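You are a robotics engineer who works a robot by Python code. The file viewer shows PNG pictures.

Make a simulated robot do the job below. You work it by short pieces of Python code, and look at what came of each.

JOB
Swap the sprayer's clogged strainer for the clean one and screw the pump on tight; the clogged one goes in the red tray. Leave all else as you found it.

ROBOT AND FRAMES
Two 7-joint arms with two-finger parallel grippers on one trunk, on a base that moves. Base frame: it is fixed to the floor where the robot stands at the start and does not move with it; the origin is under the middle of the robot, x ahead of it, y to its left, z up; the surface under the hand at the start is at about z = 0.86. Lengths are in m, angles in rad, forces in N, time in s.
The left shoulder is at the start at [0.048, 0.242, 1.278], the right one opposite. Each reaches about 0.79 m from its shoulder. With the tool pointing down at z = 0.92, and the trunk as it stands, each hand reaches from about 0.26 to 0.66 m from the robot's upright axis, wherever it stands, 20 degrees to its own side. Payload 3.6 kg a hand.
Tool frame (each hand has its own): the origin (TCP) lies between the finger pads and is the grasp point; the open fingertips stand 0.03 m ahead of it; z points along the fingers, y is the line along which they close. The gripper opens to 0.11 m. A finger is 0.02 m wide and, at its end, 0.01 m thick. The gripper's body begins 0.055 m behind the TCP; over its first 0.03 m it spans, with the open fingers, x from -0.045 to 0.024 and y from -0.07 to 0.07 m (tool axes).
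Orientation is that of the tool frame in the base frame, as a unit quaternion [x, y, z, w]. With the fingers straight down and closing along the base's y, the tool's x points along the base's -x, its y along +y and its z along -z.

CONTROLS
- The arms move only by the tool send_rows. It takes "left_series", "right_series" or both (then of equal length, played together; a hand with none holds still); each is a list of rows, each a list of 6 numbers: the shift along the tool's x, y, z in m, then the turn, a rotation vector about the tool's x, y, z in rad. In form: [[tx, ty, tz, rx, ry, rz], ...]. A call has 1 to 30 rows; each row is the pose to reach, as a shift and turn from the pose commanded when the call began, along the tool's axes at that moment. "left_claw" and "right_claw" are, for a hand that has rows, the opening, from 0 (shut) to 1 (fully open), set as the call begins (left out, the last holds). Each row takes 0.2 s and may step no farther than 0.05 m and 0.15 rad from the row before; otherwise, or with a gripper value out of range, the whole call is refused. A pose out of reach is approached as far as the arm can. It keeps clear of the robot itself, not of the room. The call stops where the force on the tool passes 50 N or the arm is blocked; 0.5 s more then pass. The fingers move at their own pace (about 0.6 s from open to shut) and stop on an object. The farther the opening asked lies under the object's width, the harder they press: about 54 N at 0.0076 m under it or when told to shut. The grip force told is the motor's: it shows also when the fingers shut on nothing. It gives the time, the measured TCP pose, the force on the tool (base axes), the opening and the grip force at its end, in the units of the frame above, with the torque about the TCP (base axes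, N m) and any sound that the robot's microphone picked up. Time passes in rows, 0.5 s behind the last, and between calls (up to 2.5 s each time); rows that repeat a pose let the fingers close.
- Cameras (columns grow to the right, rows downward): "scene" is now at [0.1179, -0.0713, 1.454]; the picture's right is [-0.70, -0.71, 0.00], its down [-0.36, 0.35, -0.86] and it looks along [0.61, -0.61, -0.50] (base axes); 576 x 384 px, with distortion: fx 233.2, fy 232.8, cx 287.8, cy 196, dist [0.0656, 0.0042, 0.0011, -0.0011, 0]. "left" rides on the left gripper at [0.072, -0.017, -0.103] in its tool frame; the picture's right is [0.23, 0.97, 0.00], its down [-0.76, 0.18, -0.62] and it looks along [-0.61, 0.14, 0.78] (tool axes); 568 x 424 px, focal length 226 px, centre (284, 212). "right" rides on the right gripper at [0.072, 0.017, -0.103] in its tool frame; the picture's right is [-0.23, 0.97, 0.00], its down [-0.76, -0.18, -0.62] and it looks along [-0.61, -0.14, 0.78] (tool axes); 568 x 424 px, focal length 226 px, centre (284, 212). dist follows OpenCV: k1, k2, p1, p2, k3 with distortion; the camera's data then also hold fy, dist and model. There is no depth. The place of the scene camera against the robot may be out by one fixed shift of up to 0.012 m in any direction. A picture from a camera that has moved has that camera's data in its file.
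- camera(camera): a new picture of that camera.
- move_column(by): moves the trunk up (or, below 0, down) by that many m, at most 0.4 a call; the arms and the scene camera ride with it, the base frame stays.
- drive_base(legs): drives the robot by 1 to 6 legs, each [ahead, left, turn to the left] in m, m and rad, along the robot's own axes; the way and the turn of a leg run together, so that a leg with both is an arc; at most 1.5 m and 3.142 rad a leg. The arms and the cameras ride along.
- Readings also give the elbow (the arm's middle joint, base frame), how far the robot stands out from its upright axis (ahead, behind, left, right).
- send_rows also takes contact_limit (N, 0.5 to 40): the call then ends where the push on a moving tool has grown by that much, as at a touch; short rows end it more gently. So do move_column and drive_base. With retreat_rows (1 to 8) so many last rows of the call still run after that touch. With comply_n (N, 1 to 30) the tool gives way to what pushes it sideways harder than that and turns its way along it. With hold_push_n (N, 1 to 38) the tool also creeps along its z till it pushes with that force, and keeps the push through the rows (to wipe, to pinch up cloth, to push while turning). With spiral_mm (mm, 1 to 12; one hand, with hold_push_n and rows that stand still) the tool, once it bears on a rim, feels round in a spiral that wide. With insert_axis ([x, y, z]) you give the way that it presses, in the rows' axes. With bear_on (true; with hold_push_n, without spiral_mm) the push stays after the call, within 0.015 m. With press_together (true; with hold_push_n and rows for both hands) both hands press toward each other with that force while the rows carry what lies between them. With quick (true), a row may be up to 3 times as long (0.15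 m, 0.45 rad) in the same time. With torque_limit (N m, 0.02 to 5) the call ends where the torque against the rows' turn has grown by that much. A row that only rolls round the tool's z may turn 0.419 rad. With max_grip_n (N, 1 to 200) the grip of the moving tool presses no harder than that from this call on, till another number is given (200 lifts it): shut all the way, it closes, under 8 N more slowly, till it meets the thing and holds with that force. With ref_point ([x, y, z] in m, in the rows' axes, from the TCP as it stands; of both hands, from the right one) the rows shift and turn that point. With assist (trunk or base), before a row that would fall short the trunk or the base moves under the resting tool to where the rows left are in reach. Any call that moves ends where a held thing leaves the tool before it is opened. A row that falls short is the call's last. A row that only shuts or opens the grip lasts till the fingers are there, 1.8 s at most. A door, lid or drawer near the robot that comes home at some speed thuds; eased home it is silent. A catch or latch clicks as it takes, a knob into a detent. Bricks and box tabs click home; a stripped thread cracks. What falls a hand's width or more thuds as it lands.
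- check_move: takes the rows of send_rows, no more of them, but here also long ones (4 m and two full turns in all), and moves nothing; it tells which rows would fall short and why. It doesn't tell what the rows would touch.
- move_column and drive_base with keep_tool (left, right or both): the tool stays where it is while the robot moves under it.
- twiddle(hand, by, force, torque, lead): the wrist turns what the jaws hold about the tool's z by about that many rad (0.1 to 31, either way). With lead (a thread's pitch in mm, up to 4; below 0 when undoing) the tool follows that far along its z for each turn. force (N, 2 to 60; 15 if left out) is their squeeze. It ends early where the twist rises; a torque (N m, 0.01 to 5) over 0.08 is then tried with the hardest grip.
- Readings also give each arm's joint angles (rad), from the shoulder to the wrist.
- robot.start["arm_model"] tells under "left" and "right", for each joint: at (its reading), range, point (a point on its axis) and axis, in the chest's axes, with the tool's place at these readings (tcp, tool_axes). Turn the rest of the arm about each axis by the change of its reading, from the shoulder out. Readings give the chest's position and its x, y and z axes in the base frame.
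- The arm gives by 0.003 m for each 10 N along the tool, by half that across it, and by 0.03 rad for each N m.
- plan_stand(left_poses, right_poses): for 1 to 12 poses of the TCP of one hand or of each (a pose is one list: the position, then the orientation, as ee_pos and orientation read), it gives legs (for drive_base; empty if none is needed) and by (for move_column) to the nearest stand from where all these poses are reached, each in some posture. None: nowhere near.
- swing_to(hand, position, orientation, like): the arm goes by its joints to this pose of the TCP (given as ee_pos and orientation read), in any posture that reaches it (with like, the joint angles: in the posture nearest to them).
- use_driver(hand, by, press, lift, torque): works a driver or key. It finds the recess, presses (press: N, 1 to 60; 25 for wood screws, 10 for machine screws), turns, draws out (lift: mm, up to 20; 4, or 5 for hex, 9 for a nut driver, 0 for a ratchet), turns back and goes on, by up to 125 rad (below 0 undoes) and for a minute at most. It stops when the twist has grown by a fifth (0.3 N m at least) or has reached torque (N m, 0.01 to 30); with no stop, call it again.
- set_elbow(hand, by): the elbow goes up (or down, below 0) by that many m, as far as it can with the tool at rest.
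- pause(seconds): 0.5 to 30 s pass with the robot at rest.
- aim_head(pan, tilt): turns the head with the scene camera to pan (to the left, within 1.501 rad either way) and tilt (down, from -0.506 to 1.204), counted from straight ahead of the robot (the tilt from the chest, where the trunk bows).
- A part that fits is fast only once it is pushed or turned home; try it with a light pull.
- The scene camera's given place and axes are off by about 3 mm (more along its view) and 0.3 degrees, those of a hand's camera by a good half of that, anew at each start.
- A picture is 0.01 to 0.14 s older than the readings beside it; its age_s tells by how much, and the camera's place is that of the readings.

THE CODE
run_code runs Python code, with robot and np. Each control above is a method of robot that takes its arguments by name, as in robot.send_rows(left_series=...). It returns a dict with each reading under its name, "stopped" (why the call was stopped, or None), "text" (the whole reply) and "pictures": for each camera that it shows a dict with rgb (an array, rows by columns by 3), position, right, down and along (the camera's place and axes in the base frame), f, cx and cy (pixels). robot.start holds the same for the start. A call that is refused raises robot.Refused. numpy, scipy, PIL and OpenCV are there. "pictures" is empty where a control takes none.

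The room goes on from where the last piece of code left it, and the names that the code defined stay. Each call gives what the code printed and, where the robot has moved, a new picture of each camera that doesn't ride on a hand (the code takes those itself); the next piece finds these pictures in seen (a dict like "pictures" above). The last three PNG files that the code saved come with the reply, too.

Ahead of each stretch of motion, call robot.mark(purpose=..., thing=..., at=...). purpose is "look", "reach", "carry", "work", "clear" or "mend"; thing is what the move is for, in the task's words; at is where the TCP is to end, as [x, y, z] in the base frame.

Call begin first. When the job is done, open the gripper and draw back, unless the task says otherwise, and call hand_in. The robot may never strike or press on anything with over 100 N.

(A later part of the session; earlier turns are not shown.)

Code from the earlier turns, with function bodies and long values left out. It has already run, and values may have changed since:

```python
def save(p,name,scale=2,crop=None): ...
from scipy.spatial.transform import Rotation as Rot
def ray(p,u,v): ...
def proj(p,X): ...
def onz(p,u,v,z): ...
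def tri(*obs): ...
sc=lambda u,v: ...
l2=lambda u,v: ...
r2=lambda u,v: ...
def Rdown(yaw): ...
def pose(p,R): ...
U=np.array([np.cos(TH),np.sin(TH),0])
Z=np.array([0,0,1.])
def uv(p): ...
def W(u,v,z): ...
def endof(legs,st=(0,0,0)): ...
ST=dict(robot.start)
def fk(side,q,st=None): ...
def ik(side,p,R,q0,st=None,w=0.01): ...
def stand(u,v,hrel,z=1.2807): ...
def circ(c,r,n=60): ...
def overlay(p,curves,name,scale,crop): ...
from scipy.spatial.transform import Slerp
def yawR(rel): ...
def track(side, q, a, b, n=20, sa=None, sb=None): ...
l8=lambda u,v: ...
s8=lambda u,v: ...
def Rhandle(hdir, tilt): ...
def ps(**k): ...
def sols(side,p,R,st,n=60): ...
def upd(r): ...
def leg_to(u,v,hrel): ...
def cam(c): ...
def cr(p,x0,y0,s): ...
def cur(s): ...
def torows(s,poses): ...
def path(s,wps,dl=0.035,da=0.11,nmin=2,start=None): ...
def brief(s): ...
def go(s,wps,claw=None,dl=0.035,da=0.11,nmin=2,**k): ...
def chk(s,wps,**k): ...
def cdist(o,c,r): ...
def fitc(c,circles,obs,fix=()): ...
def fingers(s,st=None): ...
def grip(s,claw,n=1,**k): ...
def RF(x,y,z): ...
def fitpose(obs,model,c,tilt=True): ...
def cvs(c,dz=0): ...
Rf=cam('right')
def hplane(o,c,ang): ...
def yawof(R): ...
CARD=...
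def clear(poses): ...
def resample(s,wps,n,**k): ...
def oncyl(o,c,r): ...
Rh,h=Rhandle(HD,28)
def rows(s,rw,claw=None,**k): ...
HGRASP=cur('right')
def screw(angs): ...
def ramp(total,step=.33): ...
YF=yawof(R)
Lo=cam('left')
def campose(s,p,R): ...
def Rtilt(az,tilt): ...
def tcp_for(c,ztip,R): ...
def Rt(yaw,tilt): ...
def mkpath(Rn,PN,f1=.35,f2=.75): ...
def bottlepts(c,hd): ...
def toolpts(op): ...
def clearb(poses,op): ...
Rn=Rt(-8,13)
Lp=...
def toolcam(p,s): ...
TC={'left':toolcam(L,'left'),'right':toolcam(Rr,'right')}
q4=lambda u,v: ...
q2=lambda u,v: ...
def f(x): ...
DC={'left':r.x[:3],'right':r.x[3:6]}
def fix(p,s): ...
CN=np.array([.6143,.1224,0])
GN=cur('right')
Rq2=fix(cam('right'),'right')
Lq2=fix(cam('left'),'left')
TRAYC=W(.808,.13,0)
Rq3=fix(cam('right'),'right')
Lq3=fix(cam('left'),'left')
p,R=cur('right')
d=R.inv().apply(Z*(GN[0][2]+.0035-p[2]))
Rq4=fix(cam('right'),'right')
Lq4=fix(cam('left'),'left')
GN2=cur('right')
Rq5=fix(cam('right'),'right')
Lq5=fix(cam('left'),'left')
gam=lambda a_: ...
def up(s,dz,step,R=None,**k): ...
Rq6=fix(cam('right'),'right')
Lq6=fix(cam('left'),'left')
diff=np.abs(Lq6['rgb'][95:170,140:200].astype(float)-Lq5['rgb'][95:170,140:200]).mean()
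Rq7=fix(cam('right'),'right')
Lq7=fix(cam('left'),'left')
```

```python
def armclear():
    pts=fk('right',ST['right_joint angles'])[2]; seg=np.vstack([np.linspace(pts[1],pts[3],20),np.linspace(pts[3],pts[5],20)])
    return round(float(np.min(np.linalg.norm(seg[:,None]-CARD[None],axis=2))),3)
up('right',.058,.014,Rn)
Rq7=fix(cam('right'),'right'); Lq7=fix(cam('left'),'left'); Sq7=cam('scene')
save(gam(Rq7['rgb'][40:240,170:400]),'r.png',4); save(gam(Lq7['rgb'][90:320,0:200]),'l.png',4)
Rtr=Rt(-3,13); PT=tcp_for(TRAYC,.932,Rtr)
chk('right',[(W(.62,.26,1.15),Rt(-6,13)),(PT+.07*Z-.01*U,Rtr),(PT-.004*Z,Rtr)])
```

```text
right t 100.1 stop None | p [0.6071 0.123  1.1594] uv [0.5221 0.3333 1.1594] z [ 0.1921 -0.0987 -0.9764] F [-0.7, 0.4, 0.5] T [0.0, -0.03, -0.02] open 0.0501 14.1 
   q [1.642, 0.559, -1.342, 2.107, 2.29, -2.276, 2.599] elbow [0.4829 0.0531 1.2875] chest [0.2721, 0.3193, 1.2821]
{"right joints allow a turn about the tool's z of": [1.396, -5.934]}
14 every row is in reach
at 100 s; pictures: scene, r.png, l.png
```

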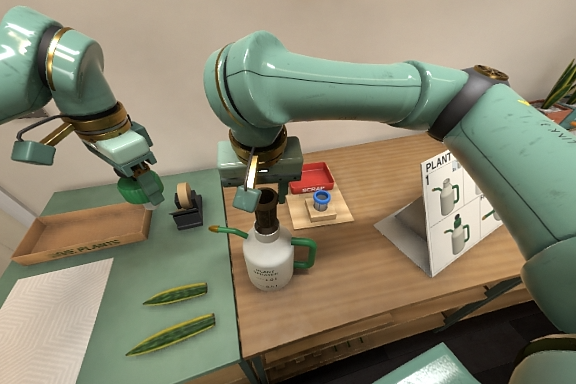

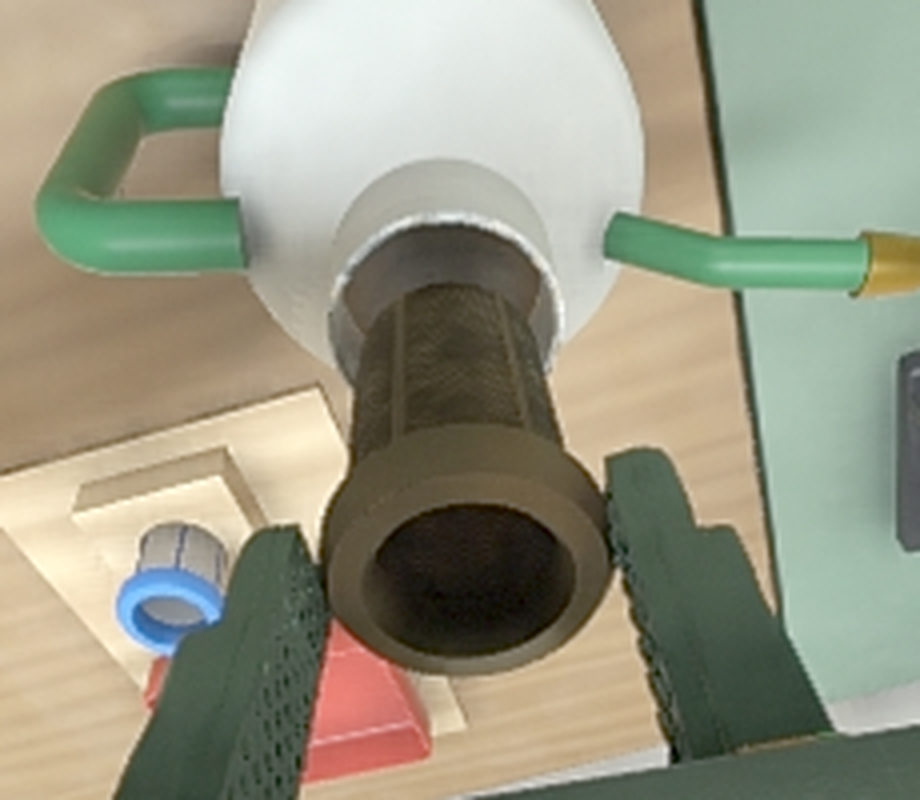

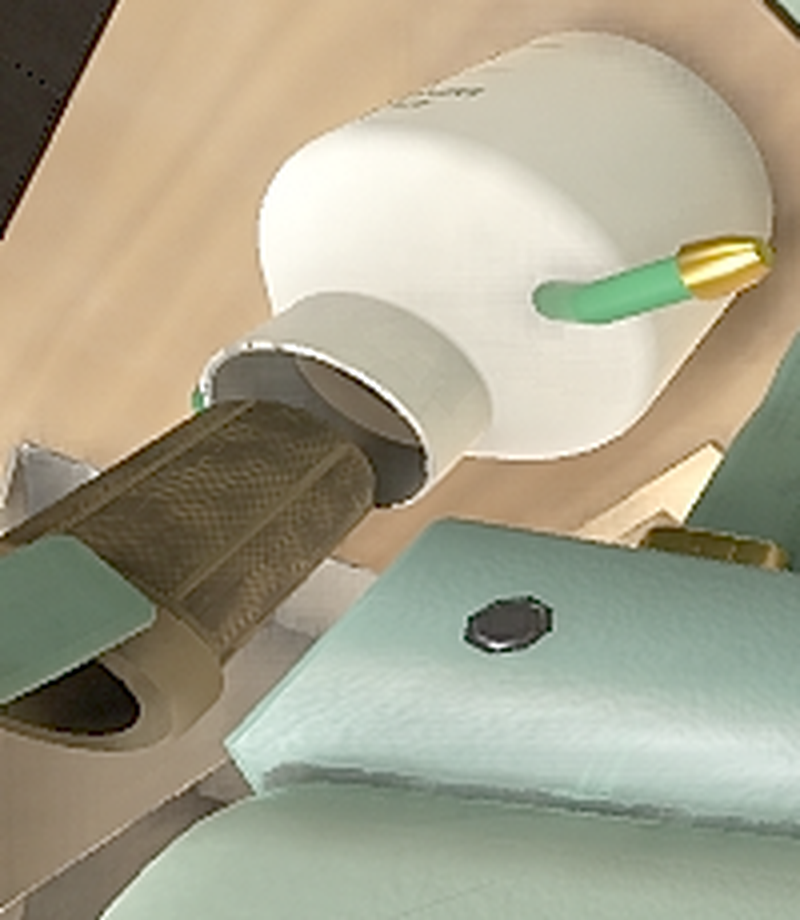

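```python
OUTP=cur('right')
robot.mark(purpose='carry',thing='clogged strainer',at=[float(x) for x in PT])
go('right',[(W(.62,.26,1.15),Rt(-6,13)),(W(.76,.155,1.065),Rtr),(PT+.045*Z,Rtr)],dl=.03); print(armclear())
Rs=fix(cam('right'),'right')
overlay(Rs,[circ([*TRAYC[:2],.869],.02)]+[circ(W(.683,.139,.933),.025)],'r.png',2,(0,0,568,424))
```

```text
right t 103.6 stop None | p [ 0.7954 -0.1682  1.0075] uv [0.8026 0.1294 1.0075] z [ 0.2025 -0.0985 -0.9743] F [0.5, -0.1, 0.3] T [0.01, -0.02, 0.0] open 0.0501 14.7 
   q [1.248, 0.463, -0.85, 0.778, 1.4, -1.74, 0.876] elbow [0.4772 0.0735 1.1865] chest [0.2724, 0.3187, 1.2806]
{"right joints allow a turn about the tool's z of": [2.094, -3.84]}
0.115
at 104 s; pictures: scene, r.png
```

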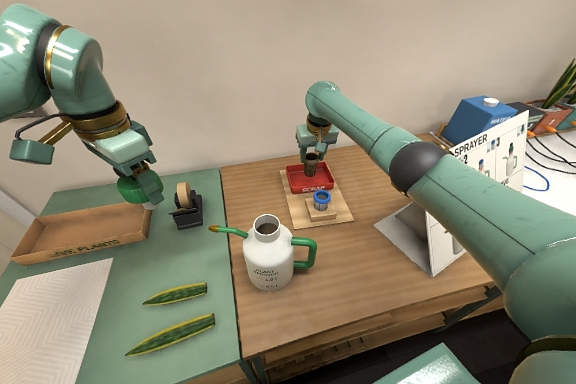

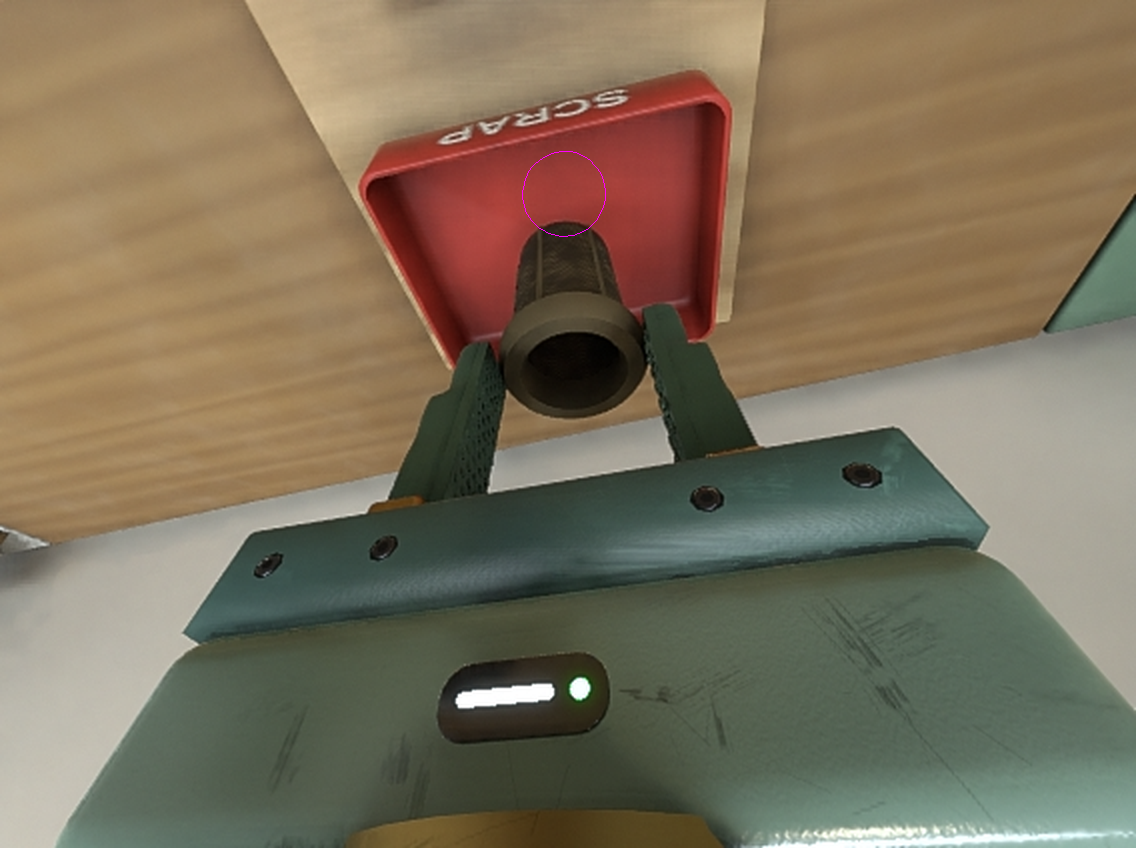

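```python
up('right',-.058,.005,Rtr,contact_limit=2); print(armclear())
Rs2=fix(cam('right'),'right'); save(gam(Rs2['rgb'][0:260,130:440]),'r.png',3); save(cam('scene'),'s.png',8,(260,130,370,230))
```

```text
right t 106.2 stop stopped in row 11 (right hand): the force on the tool changed by as much as was asked; the commanded pose now lies on the row's line, as far along as the tool got | p [ 0.7949 -0.1673  0.9659] uv [0.8018 0.1301 0.9659] z [ 0.2044 -0.0989 -0.9739] F [-0.3, -0.8, -0.5] T [0.02, 0.0, -0.02] open 0.0501 14.6 
   q [1.204, 0.429, -0.859, 0.7, 1.333, -1.611, 0.798] elbow [0.4738 0.0836 1.1688] chest [0.2723, 0.3188, 1.2805]
{"right joints allow a turn about the tool's z of": [2.269, -3.665], 'stopped in row 11 (right hand)': "the force on the tool changed by as much as was asked; the commanded pose now lies on the row's line, as far along as the tool got"}
0.114
at 106 s; pictures: scene, r.png, s.png
```

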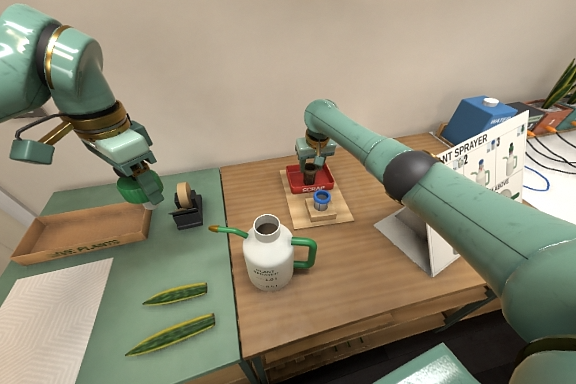

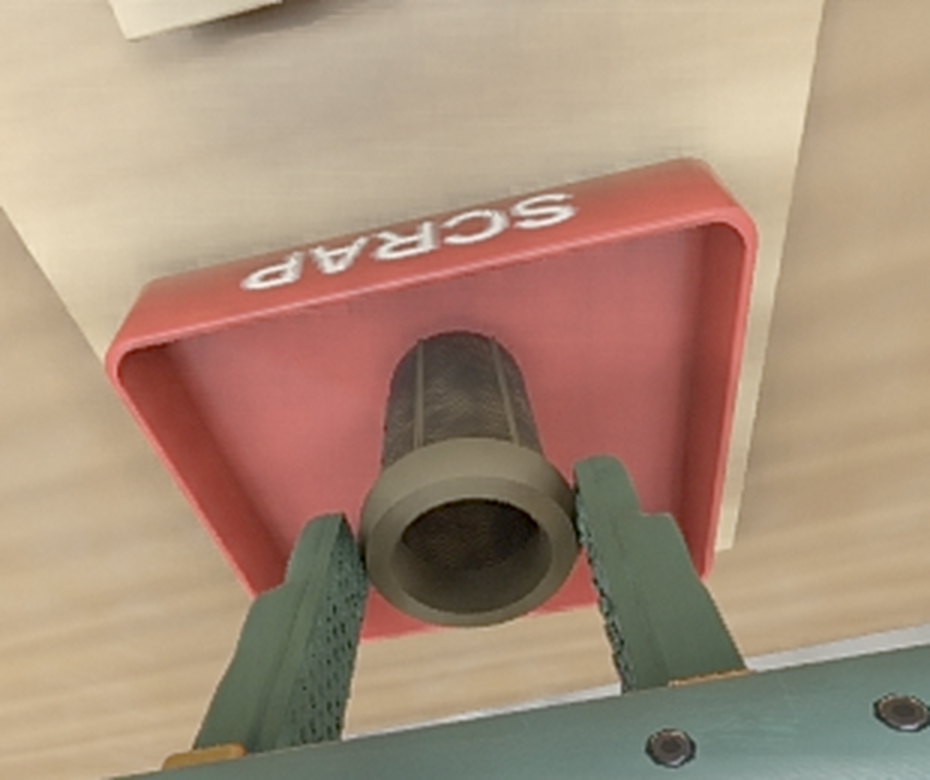

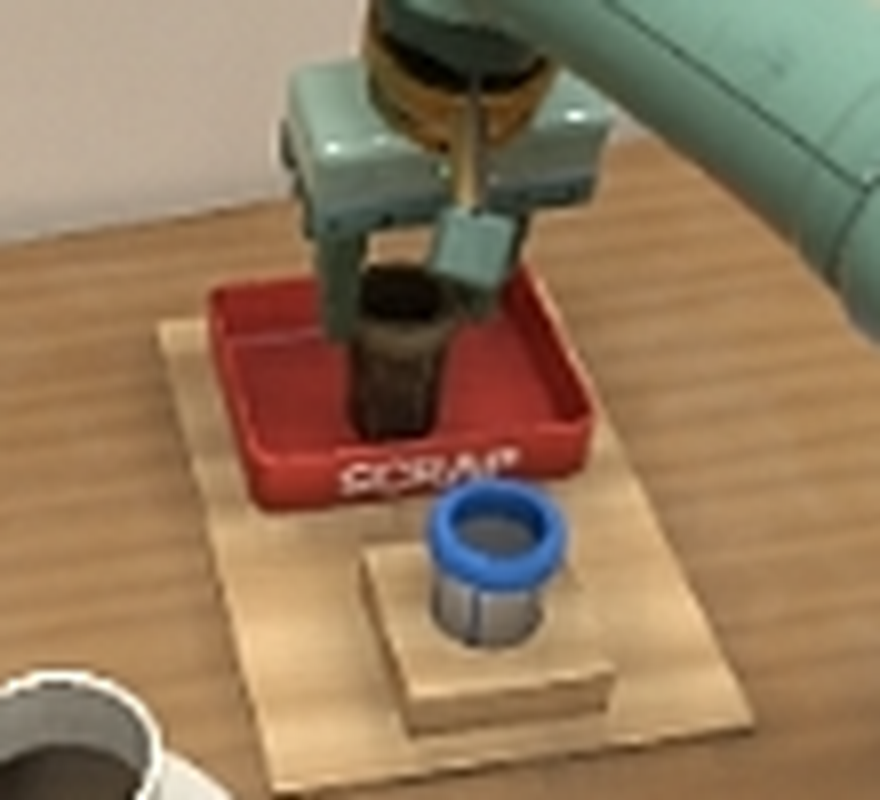

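```python
A=cr(Rq7,170,40,4); B=cr(Lq7,0,90,4)
x=fitc(CN[:2],{'in':(1.135,.018),'rb':(1.123,.025),'bot':(1.068,.02)},{'in':[A(360,585),A(470,503),A(576,572),A(462,656),B(140,715),B(110,735)],'rb':[A(460,424),A(370,452),A(560,455),B(220,690),B(200,640)],'bot':[A(452,283),A(390,305),A(510,303),B(260,400),B(330,425),B(374,480)]})
xn=fitc(CN[:2],{'nt':(1.051,.0258),'ni':(1.051,.023),'nb':(1.022,.0257)},{'nt':[A(445,212),A(350,265),A(328,320),A(566,320),A(535,255),B(250,340),B(350,367),B(420,430),B(410,503)],'ni':[A(445,224),A(360,270),A(530,268),B(250,350),B(340,372),B(425,455)],'nb':[A(440,158),A(360,195),A(520,192),B(350,292),B(430,325),B(488,395)]})
A=cr(Rs,0,0,2); B=cr(Rs2,130,0,3); C=cr(fix(Rf,'right'),270,145,12)
print('board corner',tri(A(731,320),B(733,548)), 'tray rim',tri(A(724,101),B(748,222),C(812,752)),tri(A(363,181),B(112,358),C(172,757)))
save(gam(Rs2['rgb'][80:150,240:330]),'r.png',10)
```

```text
c [0.6189 0.1155] {'in': array([1.134 , 0.0182]), 'rb': array([1.1203, 0.0227]), 'bot': array([1.0591, 0.0165])} rms 1.12
c [0.6181 0.1167] {'nt': array([1.0493, 0.0255]), 'ni': array([1.0476, 0.022 ]), 'nb': array([1.0203, 0.0246])} rms 1.5
board corner (array([ 0.9339, -0.1342,  0.8602]), [0.0007, 0.0007]) tray rim (array([ 0.8005, -0.094 ,  0.8945]), [0.0009, 0.0014, 0.0006]) (array([ 0.7344, -0.2216,  0.8976]), [0.0004, 0.0002, 0.0005])
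at 106 s; pictures: r.png
```

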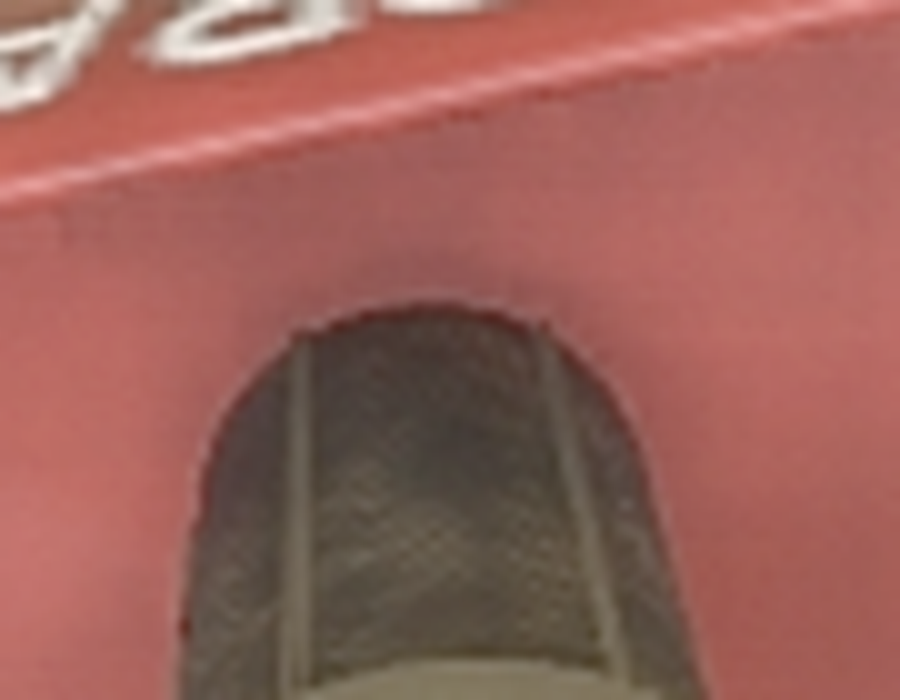

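```python
robot.mark(purpose='clear',thing='clogged strainer',at=[float(x) for x in cur('right')[0]+.035*Z])
grip('right',0.64)
CS=W(.683,.139,0); Rc_=Rt(-5,13); PC=tcp_for(CS,.932,Rc_)
p,R=cur('right')
robot.mark(purpose='reach',thing='clean strainer',at=[float(x) for x in PC])
go('right',[(p+.03*Z-.008*U,Rtr),(PC+.035*Z,Rc_)],dl=.022); print(armclear())
Rt1=fix(cam('right'),'right')
overlay(Rt1,[circ([*CS[:2],.937],.018),circ([*CS[:2],.925],.025)],'r.png',5,(170,50,400,250))
```

```text
right t 106.9 stop None | p [ 0.7946 -0.1678  0.9658] uv [0.8017 0.1295 0.9658] z [ 0.2044 -0.0989 -0.9739] F [-0.1, -0.1, -0.5] T [0.02, 0.01, -0.04] open 0.0698 0.0 
   q [1.203, 0.431, -0.859, 0.7, 1.333, -1.611, 0.798] elbow [0.4738 0.0836 1.1688] chest [0.2724, 0.3187, 1.2805]
{'left_mean force': [0.18, 0.12, -0.61], 'right_mean force': [-0.1, -0.22, -0.01], "right joints allow a turn about the tool's z of": [2.269, -3.665]}
right t 108.9 stop None | p [ 0.679  -0.1139  0.9954] uv [0.6745 0.1382 0.9954] z [ 0.1996 -0.0976 -0.975 ] F [0.3, -0.2, 0.2] T [-0.02, 0.04, 0.03] open 0.0698 0.0 
   q [0.932, 0.817, -0.84, 1.634, 1.578, -1.939, 1.426] elbow [ 0.401  -0.0287  1.1436] chest [0.2722, 0.3186, 1.2806]
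{"right joints allow a turn about the tool's z of": [1.571, -4.363]}
0.08
at 109 s; pictures: scene, r.png
```

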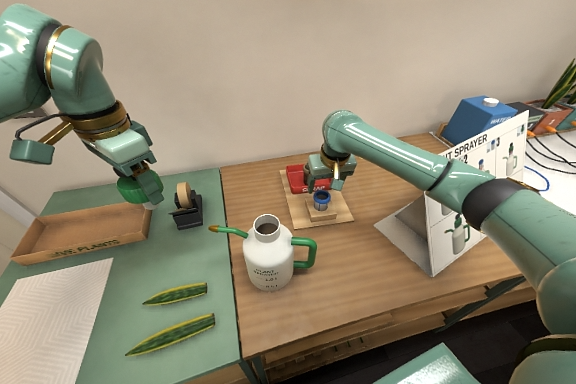

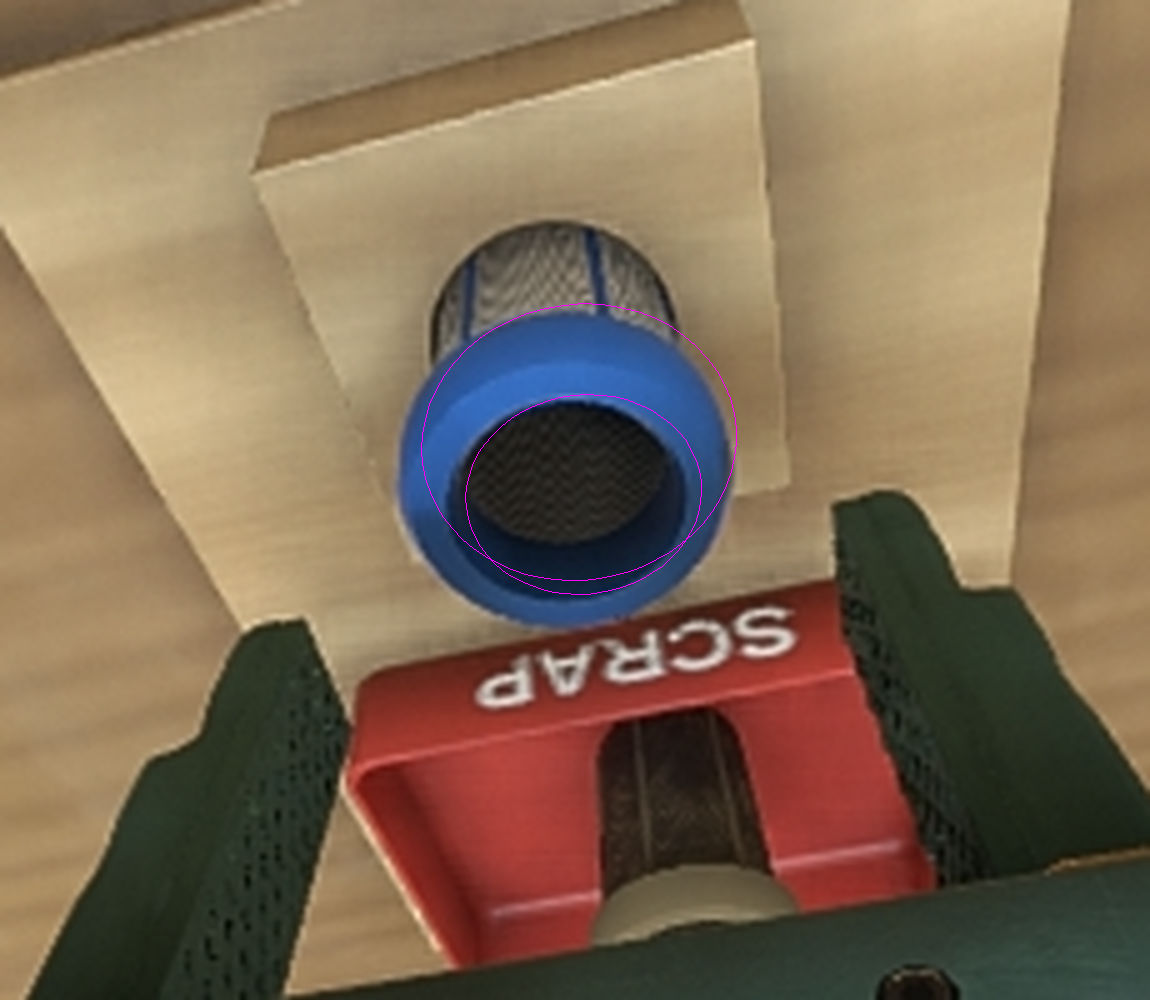

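```python
def relcam(p,s,R):
    o=dict(p); o['position']=R.apply(TC[s]['position']+DC[s])
    for k in('right','down','along'): o[k]=R.apply(TC[s][k])
    return o
A=cr(relcam(Rt1,'right',Rc_),170,50,5)
x1=fitc([0,0],{'in':(-.058,.018)},{'in':[A(447,502),A(485,430),A(570,400),A(652,425),A(686,492),A(650,570),A(565,600),A(482,572)]},fix=[('in',1)])
A=cr(relcam(Rq5,'right',Rc_),200,90,4)
x0=fitc([0,0],{'in':(-.023,.018)},{'in':[A(240,385),A(275,325),A(350,302),A(425,322),A(456,373),A(425,433),A(345,457),A(272,437)]},fix=[('in',1)])
d=np.array([x1[0]-x0[0],x1[1]-x0[1],x1[2]-x0[2]-.001]); print(d, uv(cur('right')[0]+d), 'tip offset',Rc_.apply(Z)*.029)
if np.linalg.norm(d[:2])<.008 and -.045<d[2]<-.028:
    rows('right',[[*Rc_.inv().apply(d*t),0,0,0] for t in ramp(1,.34)],claw=0.57); print(armclear())
    Rt2=fix(cam('right'),'right')
    save(gam(np.hstack([x['rgb'][90:240,200:370] for x in(Rq4,Rt2)])),'r.png',4)
```

```text
c [ 0.0072 -0.0034] {'in': array([-0.0568,  0.018 ])} rms 0.11
c [ 0.0097 -0.0045] {'in': array([-0.0219,  0.018 ])} rms 0.14
[-0.0025  0.0011 -0.0359] [0.6717 0.1383 0.9595] tip offset [ 0.0059 -0.0029 -0.0283]
right t 110.0 stop None | p [ 0.6784 -0.1121  0.959 ] uv [0.6733 0.1396 0.959 ] z [ 0.1979 -0.097  -0.9754] F [0.6, -0.2, 0.1] T [-0.01, 0.02, 0.0] open 0.064 0.0 
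   q [0.869, 0.792, -0.845, 1.588, 1.478, -1.838, 1.361] elbow [ 0.3942 -0.0226  1.1284] chest [0.2723, 0.3186, 1.2805]
{"right joints allow a turn about the tool's z of": [1.571, -4.363]}
0.076
at 110 s; pictures: scene, r.png
```

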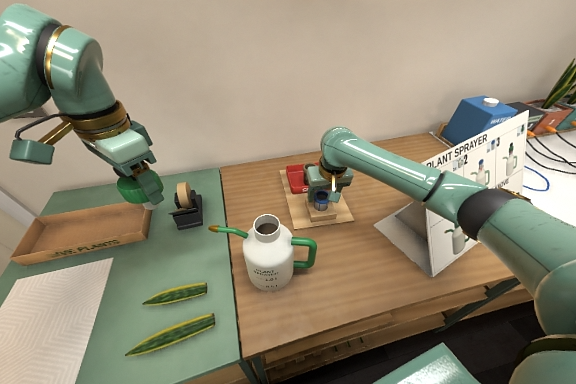

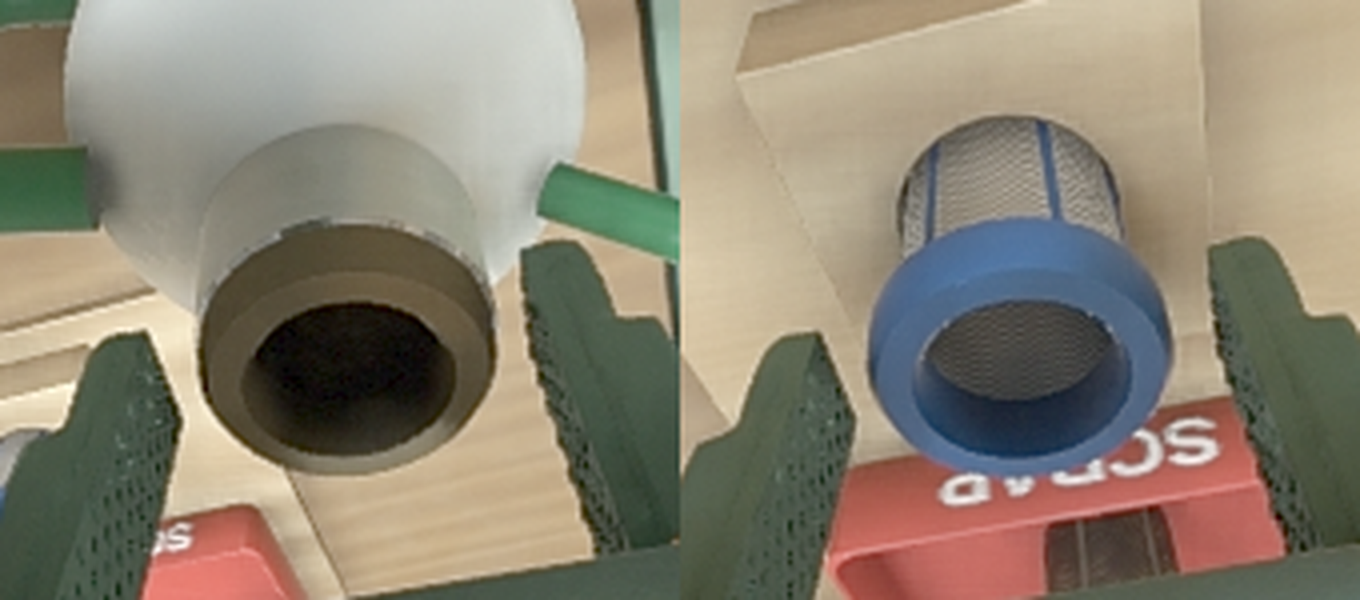

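```python
grip('right',0.0,max_grip_n=18)
robot.mark(purpose='carry',thing='clean strainer',at=[float(x) for x in GN2[0]])
if .047<ST['right_opening']<.055:
    p,R=cur('right')
    go('right',[(p+.03*Z,R),(p+.06*Z,R),(W(.645,.19,1.125),Rn),(W(.565,.29,1.168),Rn),(OUTP[0],Rn)],dl=.022)
Rt3=fix(cam('right'),'right'); Lt3=fix(cam('left'),'left')
save(gam(np.hstack([x['rgb'][40:240,190:380] for x in(Rq7,Rt3)])),'r.png',4); save(gam(np.hstack([x['rgb'][140:300,0:150] for x in(Lq7,Lt3)])),'l.png',5)
```

```text
right t 111.6 stop None | p [ 0.6781 -0.112   0.9592] uv [0.673  0.1396 0.9592] z [ 0.2018 -0.0977 -0.9745] F [-0.1, -0.1, 0.6] T [-0.03, -0.02, 0.01] open 0.0509 15.3 
   q [0.867, 0.794, -0.846, 1.593, 1.473, -1.836, 1.363] elbow [ 0.3942 -0.0226  1.1284] chest [0.2722, 0.3187, 1.2806]
{'left_mean force': [0.25, -0.23, -0.77], 'right_mean force': [0.12, 0.02, 0.18], "right joints allow a turn about the tool's z of": [1.571, -4.363]}
right t 115.9 stop None | p [0.6055 0.1209 1.1585] uv [0.5214 0.3308 1.1585] z [ 0.1981 -0.1067 -0.9743] F [0.0, 0.9, 0.2] T [-0.01, -0.01, 0.04] open 0.0509 15.7 
   q [1.646, 0.56, -1.339, 2.114, 2.302, -2.295, 2.618] elbow [0.4845 0.0548 1.2847] chest [0.2728, 0.3202, 1.2805]
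{"right joints allow a turn about the tool's z of": [1.396, -5.934]}
at 116 s; pictures: scene, r.png, l.png
```

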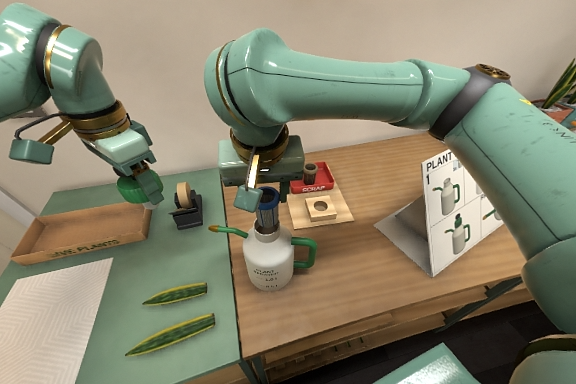

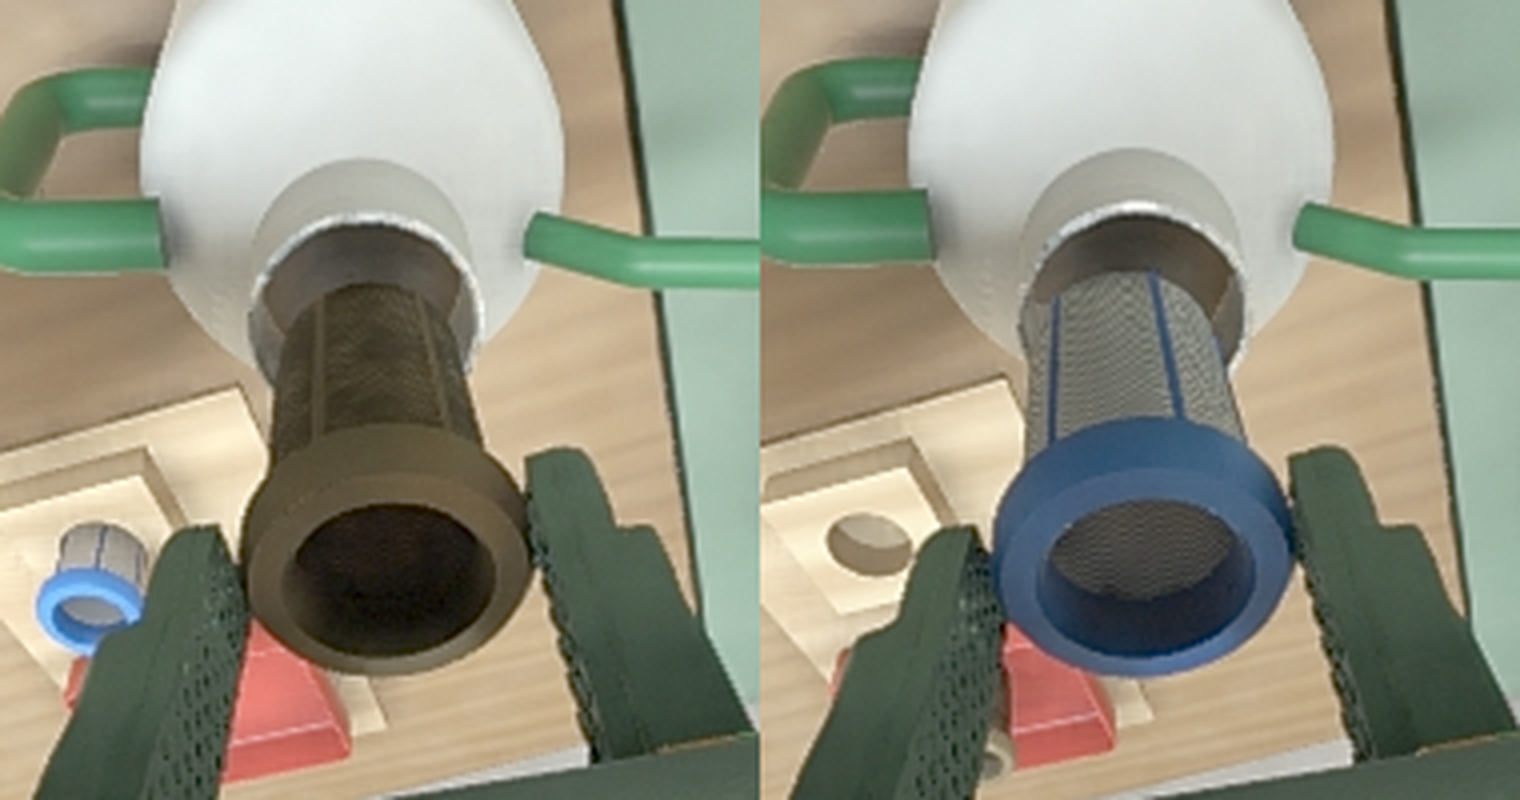

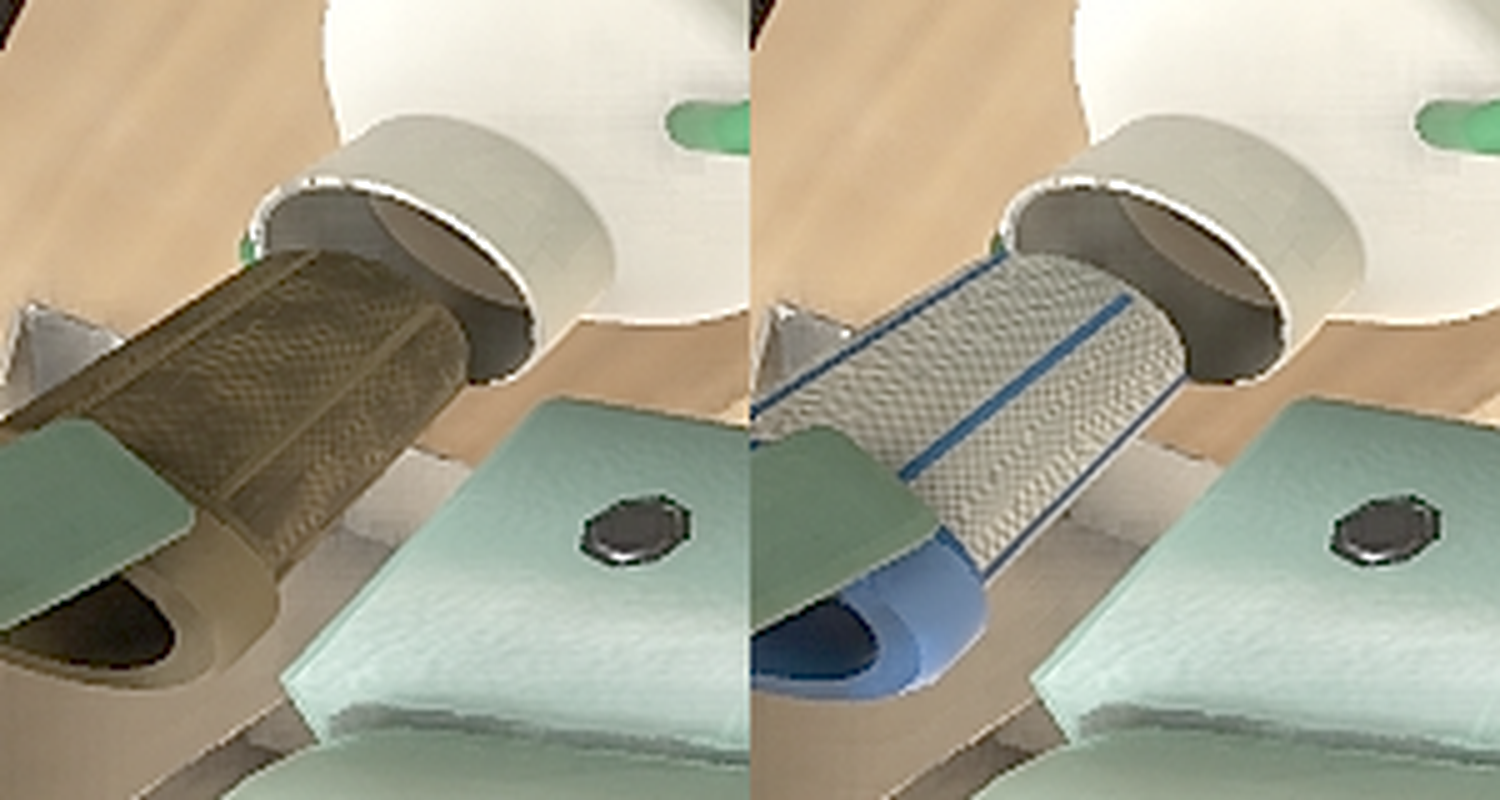

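```python
dn=Rn.inv().apply(-Z)
rw=[[*(dn*d+np.array([0,.0032,0])),0,0,0] for d in np.r_[.002,np.arange(.007,.0781,.005)]]
rows('right',rw,contact_limit=3)
Rt4=fix(cam('right'),'right'); Lt4=fix(cam('left'),'left')
save(gam(np.hstack([x['rgb'][90:240,200:370] for x in(Rq5,Rt4)])),'r.png',4); save(gam(np.hstack([x['rgb'][130:260,0:140] for x in(Lq5,Lt4)])),'l.png',5)
```

```text
right t 119.8 stop stopped in row 16 (right hand): the force on the tool changed by as much as was asked; the commanded pose now lies on the row's line, as far along as the tool got | p [0.6081 0.1246 1.0852] uv [0.5225 0.3352 1.0852] z [ 0.1958 -0.1081 -0.9747] F [0.2, -0.7, 0.4] T [-0.01, -0.04, -0.03] open 0.0509 15.6 
   q [1.412, 0.546, -1.346, 2.122, 2.049, -2.274, 2.581] elbow [0.4799 0.0585 1.2214] chest [0.2721, 0.3196, 1.2815]
{"right joints allow a turn about the tool's z of": [0.524, -5.934], 'stopped in row 16 (right hand)': "the force on the tool changed by as much as was asked; the commanded pose now lies on the row's line, as far along as the tool got"}
at 120 s; pictures: scene, r.png, l.png
```

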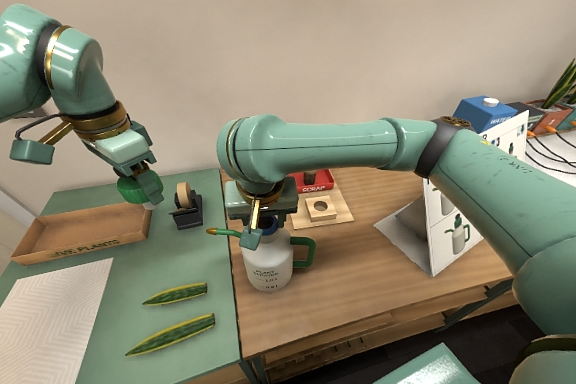

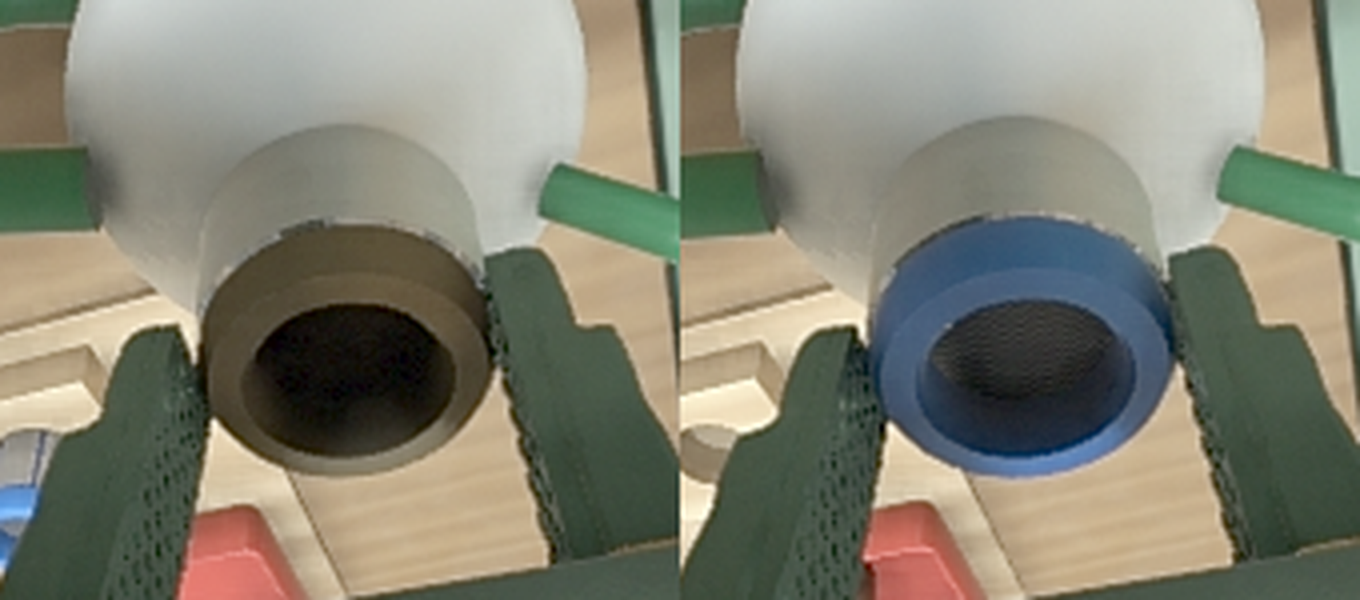

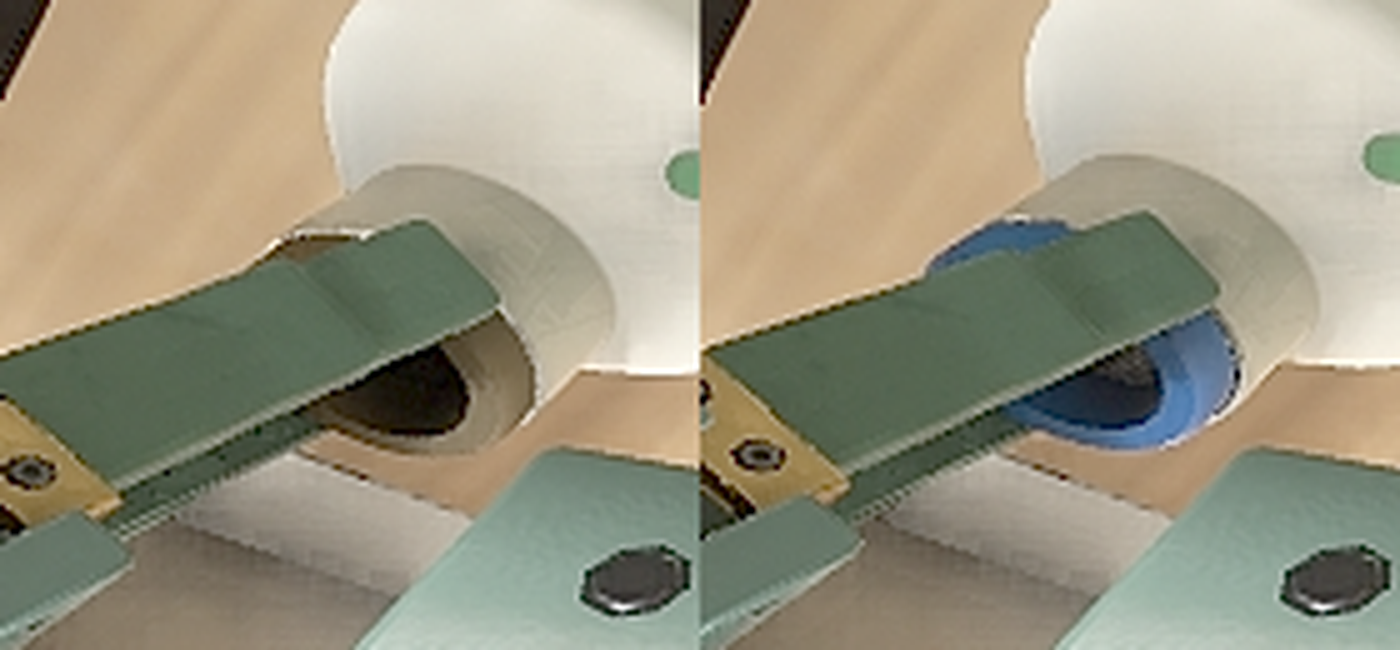

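```python
robot.mark(purpose='clear',thing='clean strainer',at=[float(x) for x in cur('right')[0]+.04*Z])
grip('right',0.66,max_grip_n=200)
Lt5=fix(cam('left'),'left'); Rt5=fix(cam('right'),'right')
p,R=cur('right'); ph,Rhh=HGRASP; sl=Slerp([0,1],Rot.concatenate([Rh,Rn]))
pr=path('right',[(p+.036*Z,Rn),(W(.515,.25,1.125),sl(.75)),(W(.485,.185,1.05),sl(.35)),(ph-Rh.apply(Z)*.05+.005*Z,Rh)],dl=.03,da=.125)
pl0=path('left',[(W(.535,.36,1.158),yawR(YF)),(CN+1.152*Z,yawR(YF))],dl=.028); pl=[cur('left')]*(len(pr)-len(pl0))+pl0
m=robot.check_move(left_series=torows('left',pl),right_series=torows('right',pr))['text']; cb=clearb(pr,.072); print(len(pr),len(pl0),m,clear(pr),cb)
if 'every row' in m and cb[2:].min()>.02:
    robot.mark(purpose='reach',thing="sprayer's handle",at=[float(x) for x in ph])
    upd(robot.send_rows(left_series=torows('left',pl),right_series=torows('right',pr))); brief('left'); brief('right')
    Ru=fix(cam('right'),'right'); Lu=fix(cam('left'),'left'); save(Ru,'r.png'); save(np.hstack([x['rgb'][40:200,150:400] for x in(Lo,Lu)]),'l.png',3)
save(gam(np.hstack([x['rgb'][110:240,0:200] for x in(Lp,Lt5)])),'l2.png',4)
```

```text
right t 120.6 stop None | p [0.609  0.1252 1.085 ] uv [0.5231 0.336  1.085 ] z [ 0.1958 -0.1081 -0.9747] F [0.8, 0.7, 0.0] T [0.03, 0.0, -0.01] open 0.0722 0.0 
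   q [1.41, 0.55, -1.344, 2.124, 2.046, -2.272, 2.578] elbow [0.4768 0.057  1.2207] chest [0.2722, 0.3195, 1.2816]
{'left_mean force': [-0.39, 0.01, -0.65], 'right_mean force': [-0.05, 0.19, 0.08], "right joints allow a turn about the tool's z of": [0.524, -5.934]}
20 10 every row is in reach 0.07660041585001591 [0.018 0.03  0.034 0.04  0.041 0.046 0.052 0.055 0.059 0.065 0.063 0.058
 0.054 0.05  0.044 0.039 0.035 0.033 0.035 0.036]
left t 125.5 stop None | p [0.614  0.1211 1.1538] uv [0.5292 0.334  1.1538] z [-0.004 -0.002 -1.   ] F [0.3, 0.3, -1.0] T [-0.04, 0.02, 0.0] open 0.0622 53.7 
   q [1.653, -0.147, -1.367, 1.333, -2.393, 2.208, 2.803] elbow [0.4409 0.6027 1.2867] chest [0.2734, 0.3207, 1.2816]
right t 125.5 stop None | p [0.501  0.0203 0.9762] uv [0.4601 0.1993 0.9762] z [ 0.6716  0.576  -0.4659] F [-0.1, 0.1, -0.5] T [-0.01, -0.02, 0.06] open 0.0722 0.1 
   q [-0.202, 1.445, -0.548, 2.269, 2.882, -0.052, 1.133] elbow [ 0.2349 -0.1443  1.2217] chest [0.2734, 0.3207, 1.2816]
at 125 s; pictures: scene, r.png, l.png, l2.png
```

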